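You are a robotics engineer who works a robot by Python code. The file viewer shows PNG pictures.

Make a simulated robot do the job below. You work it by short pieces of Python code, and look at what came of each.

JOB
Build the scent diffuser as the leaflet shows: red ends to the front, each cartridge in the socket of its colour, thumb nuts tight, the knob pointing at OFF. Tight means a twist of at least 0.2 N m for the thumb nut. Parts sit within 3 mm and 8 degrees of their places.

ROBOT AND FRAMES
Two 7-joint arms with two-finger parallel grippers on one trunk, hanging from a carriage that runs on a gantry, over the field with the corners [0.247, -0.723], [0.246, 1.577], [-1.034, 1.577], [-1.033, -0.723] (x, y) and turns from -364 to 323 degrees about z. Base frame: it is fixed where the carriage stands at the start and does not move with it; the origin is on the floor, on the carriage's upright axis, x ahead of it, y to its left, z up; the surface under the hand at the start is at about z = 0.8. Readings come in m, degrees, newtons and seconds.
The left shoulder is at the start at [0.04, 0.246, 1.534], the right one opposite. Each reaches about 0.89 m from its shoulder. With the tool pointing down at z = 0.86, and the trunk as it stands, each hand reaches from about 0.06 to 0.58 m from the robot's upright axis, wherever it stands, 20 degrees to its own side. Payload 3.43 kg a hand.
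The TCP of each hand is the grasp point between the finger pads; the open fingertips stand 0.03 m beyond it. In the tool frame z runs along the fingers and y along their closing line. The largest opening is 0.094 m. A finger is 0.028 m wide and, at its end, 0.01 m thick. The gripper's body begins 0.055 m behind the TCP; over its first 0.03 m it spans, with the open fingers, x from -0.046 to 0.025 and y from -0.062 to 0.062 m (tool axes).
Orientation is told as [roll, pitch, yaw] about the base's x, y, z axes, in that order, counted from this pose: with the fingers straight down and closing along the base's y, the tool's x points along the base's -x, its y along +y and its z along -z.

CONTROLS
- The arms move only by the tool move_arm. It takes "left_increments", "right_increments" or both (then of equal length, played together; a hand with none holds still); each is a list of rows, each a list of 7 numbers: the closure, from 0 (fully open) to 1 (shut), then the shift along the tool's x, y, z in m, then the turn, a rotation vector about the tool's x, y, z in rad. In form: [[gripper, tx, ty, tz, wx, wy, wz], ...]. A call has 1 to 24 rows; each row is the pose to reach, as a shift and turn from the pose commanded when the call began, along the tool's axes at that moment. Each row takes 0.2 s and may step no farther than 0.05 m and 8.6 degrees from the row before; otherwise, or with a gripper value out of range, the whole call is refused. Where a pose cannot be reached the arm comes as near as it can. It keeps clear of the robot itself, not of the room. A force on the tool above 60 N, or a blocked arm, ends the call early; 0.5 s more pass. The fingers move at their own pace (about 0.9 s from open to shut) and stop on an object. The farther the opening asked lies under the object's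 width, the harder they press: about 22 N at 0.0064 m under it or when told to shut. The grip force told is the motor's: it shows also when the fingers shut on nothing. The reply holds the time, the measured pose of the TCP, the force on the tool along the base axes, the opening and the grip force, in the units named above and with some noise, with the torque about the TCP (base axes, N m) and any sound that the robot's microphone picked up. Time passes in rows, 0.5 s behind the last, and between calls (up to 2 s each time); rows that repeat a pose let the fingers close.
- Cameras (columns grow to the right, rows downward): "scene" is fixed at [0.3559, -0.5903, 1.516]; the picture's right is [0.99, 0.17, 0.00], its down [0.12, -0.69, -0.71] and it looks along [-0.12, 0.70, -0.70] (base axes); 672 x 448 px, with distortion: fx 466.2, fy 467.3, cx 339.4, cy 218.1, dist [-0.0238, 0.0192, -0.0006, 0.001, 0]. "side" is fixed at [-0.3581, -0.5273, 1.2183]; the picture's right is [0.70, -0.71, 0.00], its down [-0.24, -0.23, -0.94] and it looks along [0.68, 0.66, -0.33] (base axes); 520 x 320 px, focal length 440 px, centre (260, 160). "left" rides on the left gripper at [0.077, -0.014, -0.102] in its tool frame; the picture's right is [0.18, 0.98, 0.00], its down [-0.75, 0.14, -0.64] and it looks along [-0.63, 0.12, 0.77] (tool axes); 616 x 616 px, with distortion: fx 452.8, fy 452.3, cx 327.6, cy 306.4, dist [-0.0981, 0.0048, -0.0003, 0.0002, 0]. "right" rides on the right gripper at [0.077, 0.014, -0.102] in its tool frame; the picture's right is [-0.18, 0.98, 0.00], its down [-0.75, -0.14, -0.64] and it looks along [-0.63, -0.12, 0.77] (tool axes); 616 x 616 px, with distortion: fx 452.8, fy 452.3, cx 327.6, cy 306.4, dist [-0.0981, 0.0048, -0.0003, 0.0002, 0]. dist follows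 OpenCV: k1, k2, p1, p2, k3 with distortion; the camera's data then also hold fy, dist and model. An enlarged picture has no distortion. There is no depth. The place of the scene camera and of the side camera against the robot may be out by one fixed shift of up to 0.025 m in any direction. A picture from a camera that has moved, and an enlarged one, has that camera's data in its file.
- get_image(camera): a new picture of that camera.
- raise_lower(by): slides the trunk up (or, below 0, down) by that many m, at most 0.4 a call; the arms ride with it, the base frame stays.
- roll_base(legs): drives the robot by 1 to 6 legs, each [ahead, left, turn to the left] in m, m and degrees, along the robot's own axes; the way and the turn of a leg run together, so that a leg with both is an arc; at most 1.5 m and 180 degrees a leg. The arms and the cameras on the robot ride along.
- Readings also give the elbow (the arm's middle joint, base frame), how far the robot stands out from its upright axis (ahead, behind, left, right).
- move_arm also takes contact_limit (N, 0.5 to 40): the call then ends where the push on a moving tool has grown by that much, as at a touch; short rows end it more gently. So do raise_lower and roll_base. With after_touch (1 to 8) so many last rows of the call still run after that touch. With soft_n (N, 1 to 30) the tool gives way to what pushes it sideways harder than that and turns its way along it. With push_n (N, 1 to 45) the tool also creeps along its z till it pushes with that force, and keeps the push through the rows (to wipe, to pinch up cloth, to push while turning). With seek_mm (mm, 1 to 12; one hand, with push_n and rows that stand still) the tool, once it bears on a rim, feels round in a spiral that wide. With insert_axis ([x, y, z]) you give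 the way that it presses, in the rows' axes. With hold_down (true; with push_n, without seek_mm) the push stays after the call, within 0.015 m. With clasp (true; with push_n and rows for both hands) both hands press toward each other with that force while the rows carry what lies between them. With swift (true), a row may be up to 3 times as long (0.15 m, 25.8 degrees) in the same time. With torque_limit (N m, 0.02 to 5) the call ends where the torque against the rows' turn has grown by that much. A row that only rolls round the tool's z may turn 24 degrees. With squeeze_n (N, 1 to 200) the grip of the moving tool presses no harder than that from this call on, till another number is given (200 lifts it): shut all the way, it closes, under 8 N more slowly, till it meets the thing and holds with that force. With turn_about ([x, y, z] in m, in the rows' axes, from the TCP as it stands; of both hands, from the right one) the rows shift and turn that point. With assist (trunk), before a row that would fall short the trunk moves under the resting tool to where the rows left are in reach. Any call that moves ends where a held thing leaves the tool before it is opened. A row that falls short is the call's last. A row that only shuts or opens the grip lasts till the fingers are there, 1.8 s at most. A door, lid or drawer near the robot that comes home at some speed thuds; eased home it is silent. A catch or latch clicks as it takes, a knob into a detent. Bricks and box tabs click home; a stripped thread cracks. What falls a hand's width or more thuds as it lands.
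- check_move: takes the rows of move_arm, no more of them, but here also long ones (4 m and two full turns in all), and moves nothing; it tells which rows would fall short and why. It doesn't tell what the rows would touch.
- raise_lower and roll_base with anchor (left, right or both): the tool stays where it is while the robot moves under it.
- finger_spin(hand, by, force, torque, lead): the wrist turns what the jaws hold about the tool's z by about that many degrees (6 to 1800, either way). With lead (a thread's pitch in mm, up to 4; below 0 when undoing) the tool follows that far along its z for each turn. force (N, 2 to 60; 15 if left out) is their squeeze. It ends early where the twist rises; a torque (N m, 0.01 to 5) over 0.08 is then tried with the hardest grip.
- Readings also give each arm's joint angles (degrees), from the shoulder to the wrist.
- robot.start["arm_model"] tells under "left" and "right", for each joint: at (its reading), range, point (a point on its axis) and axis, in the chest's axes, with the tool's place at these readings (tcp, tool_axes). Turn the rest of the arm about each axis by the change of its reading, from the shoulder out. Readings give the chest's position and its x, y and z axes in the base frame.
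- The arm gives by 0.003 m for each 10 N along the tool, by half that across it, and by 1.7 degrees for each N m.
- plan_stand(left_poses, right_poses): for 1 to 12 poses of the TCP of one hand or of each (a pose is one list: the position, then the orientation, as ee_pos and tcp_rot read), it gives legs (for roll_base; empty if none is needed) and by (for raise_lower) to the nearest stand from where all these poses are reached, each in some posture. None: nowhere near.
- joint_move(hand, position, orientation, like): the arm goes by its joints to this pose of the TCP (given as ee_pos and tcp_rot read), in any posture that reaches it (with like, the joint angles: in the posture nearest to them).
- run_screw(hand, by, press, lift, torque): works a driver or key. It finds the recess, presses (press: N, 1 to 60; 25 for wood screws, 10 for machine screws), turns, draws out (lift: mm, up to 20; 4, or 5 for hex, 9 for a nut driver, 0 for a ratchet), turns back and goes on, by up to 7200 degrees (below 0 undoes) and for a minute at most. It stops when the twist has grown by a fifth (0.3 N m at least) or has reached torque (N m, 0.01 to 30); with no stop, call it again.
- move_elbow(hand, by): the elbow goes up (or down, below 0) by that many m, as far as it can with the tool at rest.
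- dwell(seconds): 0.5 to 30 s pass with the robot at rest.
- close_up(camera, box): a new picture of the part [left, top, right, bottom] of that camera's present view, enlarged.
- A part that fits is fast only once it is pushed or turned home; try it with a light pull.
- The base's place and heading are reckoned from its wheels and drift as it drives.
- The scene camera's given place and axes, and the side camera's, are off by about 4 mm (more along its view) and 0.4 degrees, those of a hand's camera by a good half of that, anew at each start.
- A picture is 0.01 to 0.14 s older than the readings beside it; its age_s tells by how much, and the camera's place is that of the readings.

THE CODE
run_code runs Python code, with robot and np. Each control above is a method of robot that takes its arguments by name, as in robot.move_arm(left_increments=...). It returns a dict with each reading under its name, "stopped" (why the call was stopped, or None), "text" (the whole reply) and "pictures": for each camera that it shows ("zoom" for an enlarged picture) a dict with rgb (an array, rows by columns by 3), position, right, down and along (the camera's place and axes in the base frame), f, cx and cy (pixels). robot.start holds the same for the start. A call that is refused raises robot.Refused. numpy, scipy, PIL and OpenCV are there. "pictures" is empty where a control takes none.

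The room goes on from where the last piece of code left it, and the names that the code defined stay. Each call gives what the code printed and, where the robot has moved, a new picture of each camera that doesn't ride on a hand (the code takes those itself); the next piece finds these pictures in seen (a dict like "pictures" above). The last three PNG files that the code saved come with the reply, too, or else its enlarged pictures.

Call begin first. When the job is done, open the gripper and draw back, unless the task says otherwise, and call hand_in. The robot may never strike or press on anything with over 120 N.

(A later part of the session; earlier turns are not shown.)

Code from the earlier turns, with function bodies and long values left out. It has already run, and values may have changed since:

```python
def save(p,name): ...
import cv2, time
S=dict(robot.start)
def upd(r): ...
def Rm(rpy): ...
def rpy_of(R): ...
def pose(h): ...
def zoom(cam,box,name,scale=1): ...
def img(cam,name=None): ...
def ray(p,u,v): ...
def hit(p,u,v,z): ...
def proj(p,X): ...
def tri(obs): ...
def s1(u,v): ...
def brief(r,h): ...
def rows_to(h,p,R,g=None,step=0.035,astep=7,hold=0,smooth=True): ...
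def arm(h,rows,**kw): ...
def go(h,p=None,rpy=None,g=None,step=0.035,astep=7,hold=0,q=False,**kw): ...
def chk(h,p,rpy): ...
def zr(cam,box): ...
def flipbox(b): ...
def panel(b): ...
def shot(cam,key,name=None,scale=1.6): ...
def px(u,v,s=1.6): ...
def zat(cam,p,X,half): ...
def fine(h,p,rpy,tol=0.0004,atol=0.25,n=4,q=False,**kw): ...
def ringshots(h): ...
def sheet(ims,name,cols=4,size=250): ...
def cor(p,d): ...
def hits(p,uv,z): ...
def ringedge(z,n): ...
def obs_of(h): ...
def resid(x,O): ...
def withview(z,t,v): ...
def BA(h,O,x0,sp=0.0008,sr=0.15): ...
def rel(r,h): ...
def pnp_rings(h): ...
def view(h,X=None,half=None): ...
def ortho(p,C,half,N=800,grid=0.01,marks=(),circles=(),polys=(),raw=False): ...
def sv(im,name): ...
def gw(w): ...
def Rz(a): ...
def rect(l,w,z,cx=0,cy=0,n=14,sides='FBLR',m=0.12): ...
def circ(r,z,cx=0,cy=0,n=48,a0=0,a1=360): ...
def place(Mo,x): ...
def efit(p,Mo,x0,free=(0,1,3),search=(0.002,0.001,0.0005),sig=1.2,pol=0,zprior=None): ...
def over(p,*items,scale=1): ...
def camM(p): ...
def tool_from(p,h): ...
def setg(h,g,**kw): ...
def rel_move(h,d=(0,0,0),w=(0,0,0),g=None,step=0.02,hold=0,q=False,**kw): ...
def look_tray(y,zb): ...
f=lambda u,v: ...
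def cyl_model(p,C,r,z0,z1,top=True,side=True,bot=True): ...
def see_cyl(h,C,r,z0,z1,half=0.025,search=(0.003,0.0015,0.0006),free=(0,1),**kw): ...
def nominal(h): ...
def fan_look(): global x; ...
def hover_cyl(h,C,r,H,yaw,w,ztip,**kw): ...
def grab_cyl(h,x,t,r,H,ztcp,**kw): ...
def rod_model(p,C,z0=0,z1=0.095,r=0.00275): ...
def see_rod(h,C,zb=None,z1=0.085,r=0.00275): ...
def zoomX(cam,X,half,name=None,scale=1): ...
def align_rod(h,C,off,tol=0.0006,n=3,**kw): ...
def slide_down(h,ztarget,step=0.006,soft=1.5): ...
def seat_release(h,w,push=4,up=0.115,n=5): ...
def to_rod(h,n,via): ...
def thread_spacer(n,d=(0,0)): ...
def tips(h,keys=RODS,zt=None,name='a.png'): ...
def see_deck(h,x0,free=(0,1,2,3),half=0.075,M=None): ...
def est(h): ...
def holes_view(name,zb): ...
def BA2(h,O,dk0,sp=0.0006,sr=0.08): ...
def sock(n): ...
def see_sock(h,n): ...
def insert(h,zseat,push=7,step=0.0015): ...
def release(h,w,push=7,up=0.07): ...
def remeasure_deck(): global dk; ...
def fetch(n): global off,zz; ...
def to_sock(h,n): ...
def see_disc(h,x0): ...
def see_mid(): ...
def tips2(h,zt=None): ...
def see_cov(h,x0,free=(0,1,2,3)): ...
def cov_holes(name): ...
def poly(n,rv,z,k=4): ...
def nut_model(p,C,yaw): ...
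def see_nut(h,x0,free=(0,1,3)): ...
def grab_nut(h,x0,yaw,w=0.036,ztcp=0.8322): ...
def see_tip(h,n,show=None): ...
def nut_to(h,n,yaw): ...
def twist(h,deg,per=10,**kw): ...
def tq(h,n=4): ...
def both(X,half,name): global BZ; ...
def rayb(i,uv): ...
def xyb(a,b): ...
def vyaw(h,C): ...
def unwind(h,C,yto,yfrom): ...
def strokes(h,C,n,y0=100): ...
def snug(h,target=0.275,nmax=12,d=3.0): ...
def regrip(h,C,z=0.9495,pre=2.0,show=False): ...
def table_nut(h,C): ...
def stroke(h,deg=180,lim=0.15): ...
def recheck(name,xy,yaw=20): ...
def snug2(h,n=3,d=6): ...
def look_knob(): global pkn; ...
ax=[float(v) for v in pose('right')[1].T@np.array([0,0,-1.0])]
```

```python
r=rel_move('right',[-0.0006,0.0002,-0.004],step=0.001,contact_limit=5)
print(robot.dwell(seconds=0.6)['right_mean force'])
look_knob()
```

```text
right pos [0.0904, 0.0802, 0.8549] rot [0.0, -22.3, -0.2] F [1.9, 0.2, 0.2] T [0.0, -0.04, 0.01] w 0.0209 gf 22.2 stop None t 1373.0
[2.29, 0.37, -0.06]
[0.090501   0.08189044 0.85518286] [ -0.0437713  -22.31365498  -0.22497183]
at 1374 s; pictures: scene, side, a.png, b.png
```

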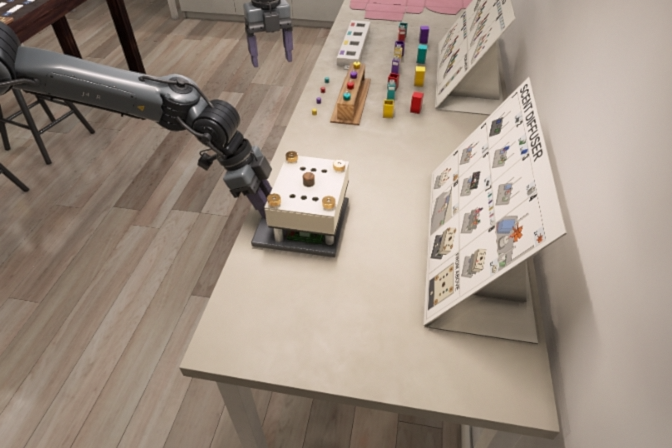

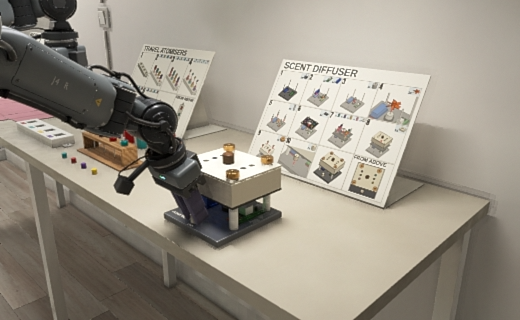

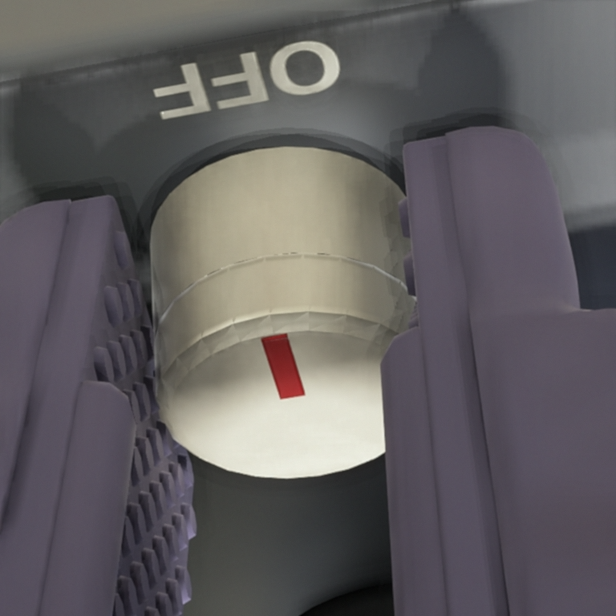

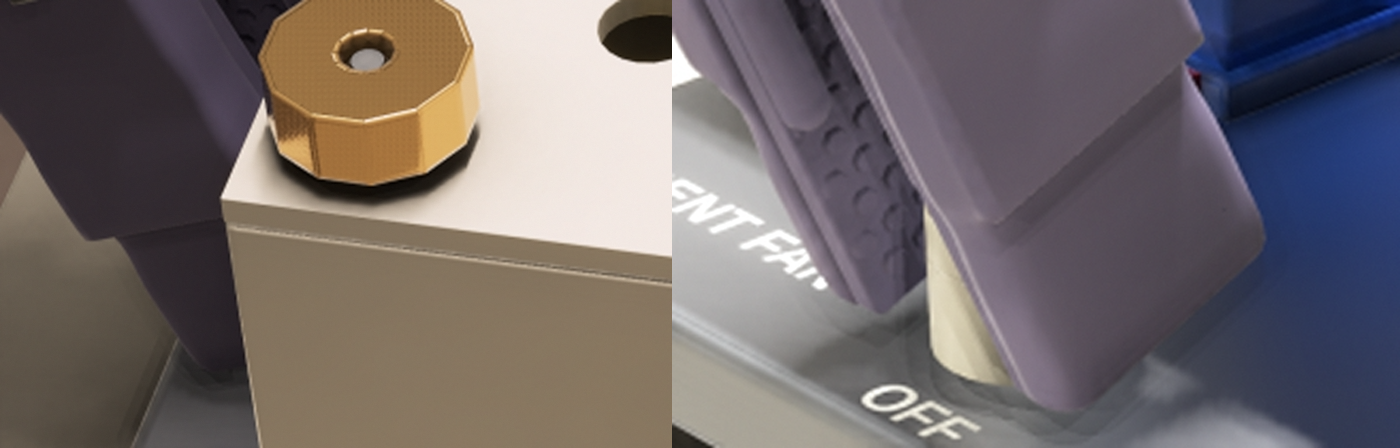

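```python
r=rel_move('right',[0.0007,0.0001,-0.005],step=0.001,contact_limit=6)
print(robot.dwell(seconds=0.6)['right_mean force'])
look_knob()
```

```text
right pos [0.0913, 0.0804, 0.8524] rot [0.0, -22.2, -0.2] F [0.5, 1.3, 1.6] T [0.02, -0.01, 0.01] w 0.0209 gf 21.9 stop stopped in row 6 (right hand): the force on the tool changed by as much as was asked; the commanded pose now lies on the row's line, as far along as the tool got t 1375.5
    heard snap
    stopped in row 6 (right hand) the force on the tool changed by as much as was asked; the commanded pose now lies on the row's line, as far along as the tool got
[0.19, 0.12, 0.91]
[0.09147477 0.08186653 0.85118572] [  0.09648825 -22.12301645  -0.31608247]
at 1376 s; pictures: scene, side, a.png, b.png
```

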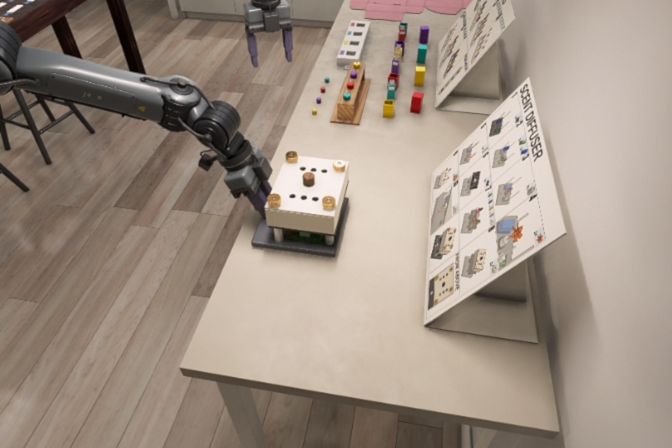

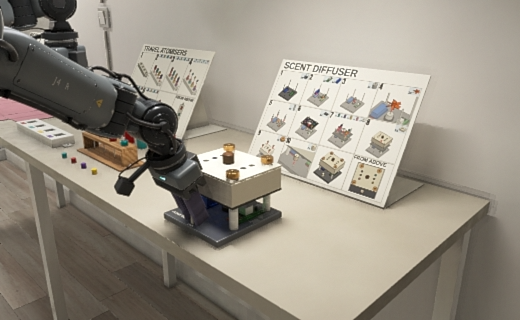

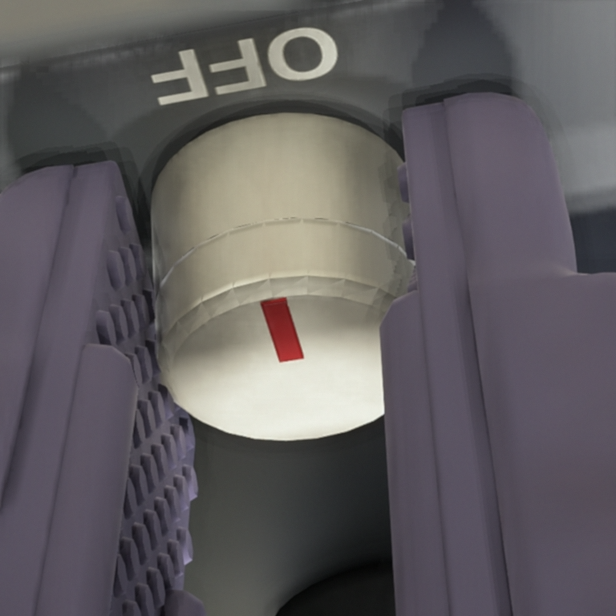

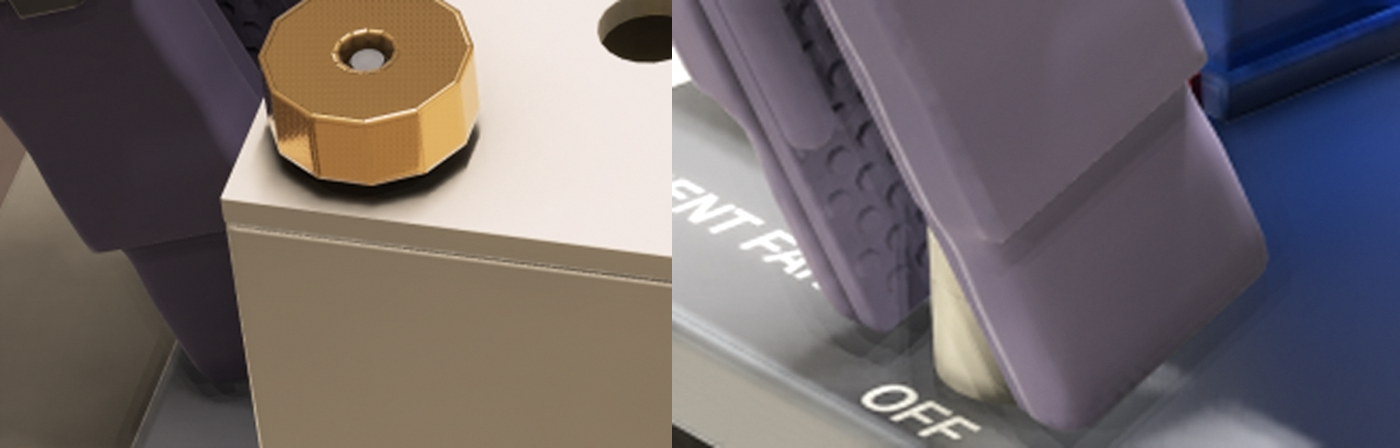

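```python
r=rel_move('right',[0,0,-0.002],step=0.0007,contact_limit=5)
r=setg('right',gw(0.038)); brief(r,'right')
rel_move('right',[-0.006,0,0.016],step=0.005,q=True)
rel_move('right',[-0.03,0,0.04],step=0.015)
go('right',[0.06,0.072,0.93],[0,0,0],g=gw(0.07),q=True)
go('right',[0.068,0.068,0.915],[0,0,0],q=True)
p=view('right',[0.10,0.081,0.825],0.035)
sv(np.hstack([ortho(p,[0.098,0.081,0.815],0.03,600,grid=0.01),ortho(p,[0.098,0.081,0.831],0.03,600,grid=0.01)]),'a.png')
both([0.101,0.081,0.822],0.02,'b.png')
```

```text
right pos [0.0913, 0.0803, 0.8524] rot [0.1, -22.1, -0.2] F [-0.1, 1.4, -0.1] T [0.04, 0.01, 0.01] w 0.0209 gf 21.8 stop stopped in row 3 (right hand): the force on the tool changed by as much as was asked; the commanded pose now lies on the row's line, as far along as the tool got t 1377.3
    stopped in row 3 (right hand) the force on the tool changed by as much as was asked; the commanded pose now lies on the row's line, as far along as the tool got
right pos [0.0909, 0.0785, 0.8512] rot [0.1, -22.1, -0.2] F [-0.2, 0.3, 0.2] T [0.01, 0.04, 0.01] w 0.0381 gf 0.0 stop None t 1378.0
right pos [0.0564, 0.0804, 0.9088] rot [0.1, -22.1, -0.2] F [1.2, 0.1, 0.8] T [-0.01, 0.0, 0.0] w 0.0381 gf 0.0 stop None t 1380.3
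at 1382 s; pictures: scene, side, a.png, b.png
```

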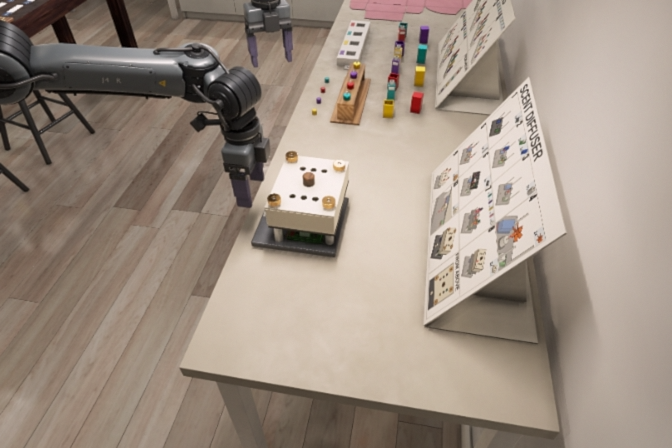

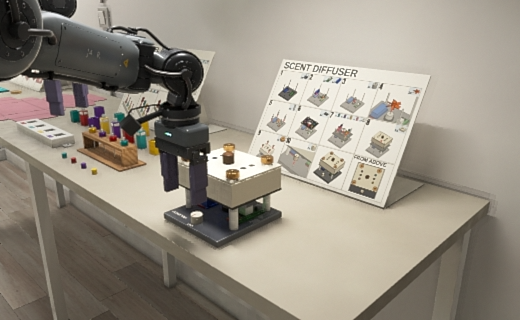

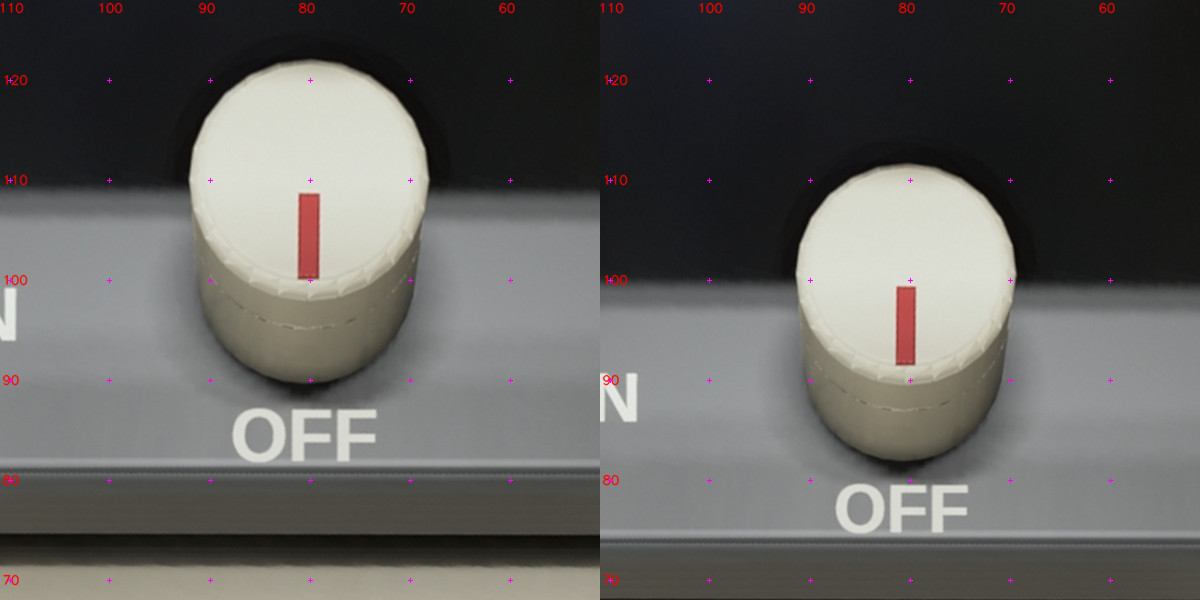

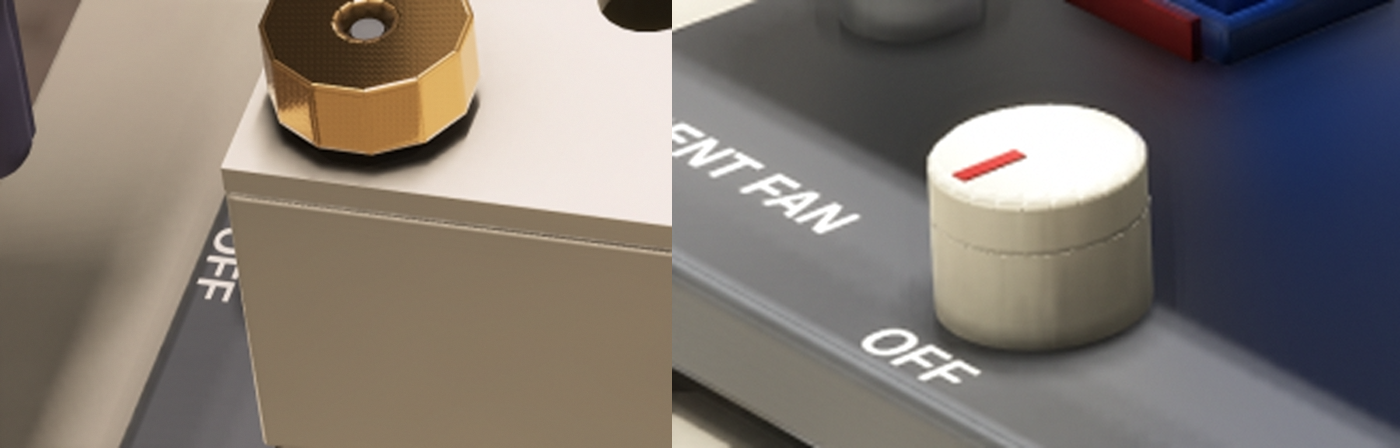

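```python
go('right',[0.06,0.068,1.03],[0,0,0],q=True)
go('right',[0.22,0.068,1.04],[0,0,0],g=0.0)
p=view('right')
top=ortho(p,[0.175,0.08,0.9155],0.11,640,grid=0)
lf=zoom('side',[345,155,395,203],'z.png')['rgb']
sv(np.hstack([top,cv2.resize(lf,(int(640*lf.shape[1]/lf.shape[0]),640))]),'a.png')
go('right',[0.05,-0.08,1.05],[0,0,0])
both([0.18,0.08,0.865],0.10,'b.png')
print(S['left_ee_pos'],S['left_gripper_width'],S['right_gripper_width'])
```

```text
right pos [0.2212, 0.0723, 1.0375] rot [0.0, 0.5, 0.3] F [-0.8, 0.5, 0.2] T [-0.02, -0.04, -0.02] w 0.0942 gf 0.1 stop None t 1385.6
right pos [0.0515, -0.0849, 1.0489] rot [-0.2, -0.5, -0.1] F [1.0, 0.5, 0.2] T [0.01, 0.01, 0.01] w 0.0942 gf 0.2 stop None t 1387.5
[0.0258, 0.4073, 1.02] 0.0703 0.0942
at 1388 s; pictures: scene, side, z.png, a.png, b.png
```

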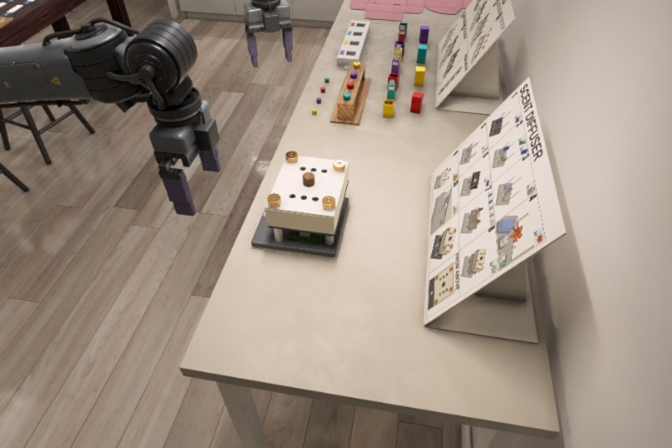

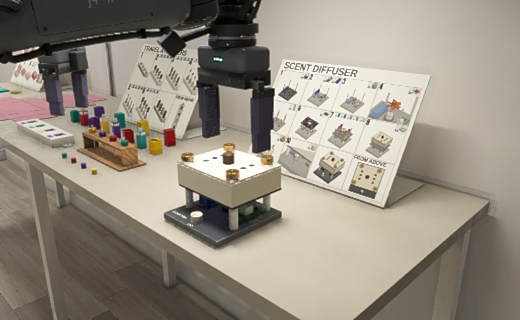

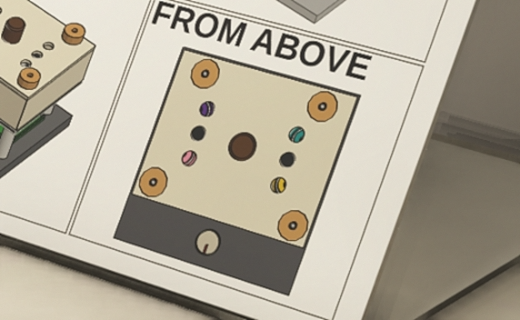

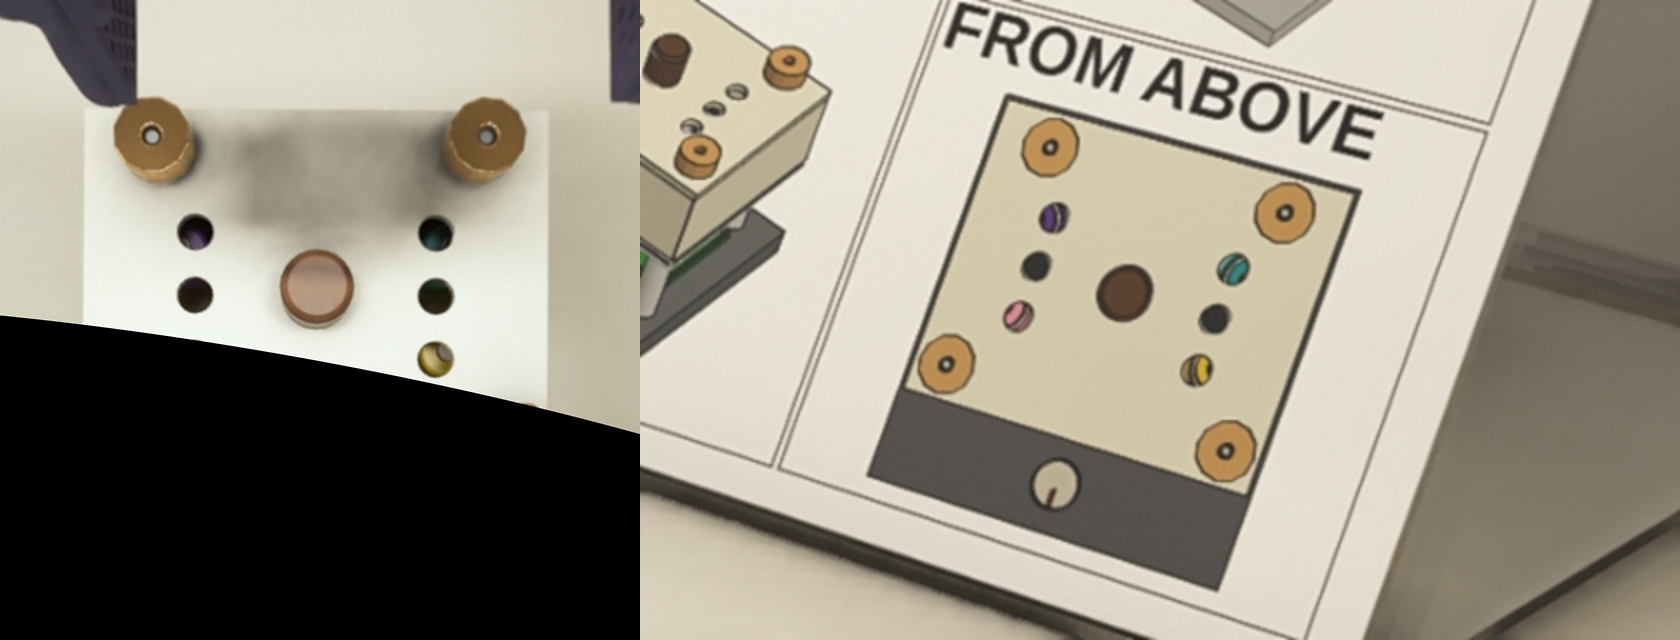

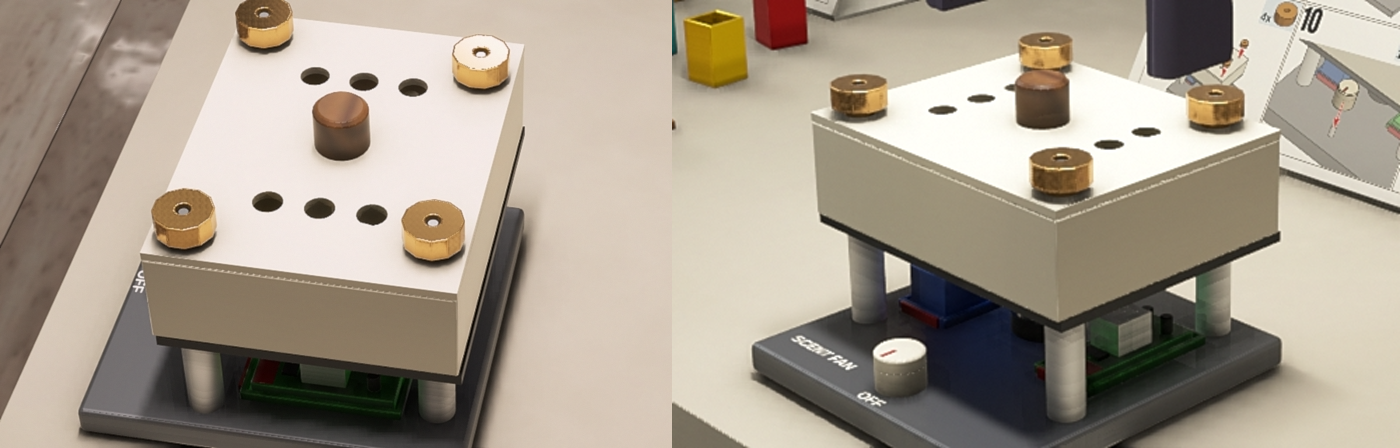

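Request:
hand_in()

```text
Handed in.
```

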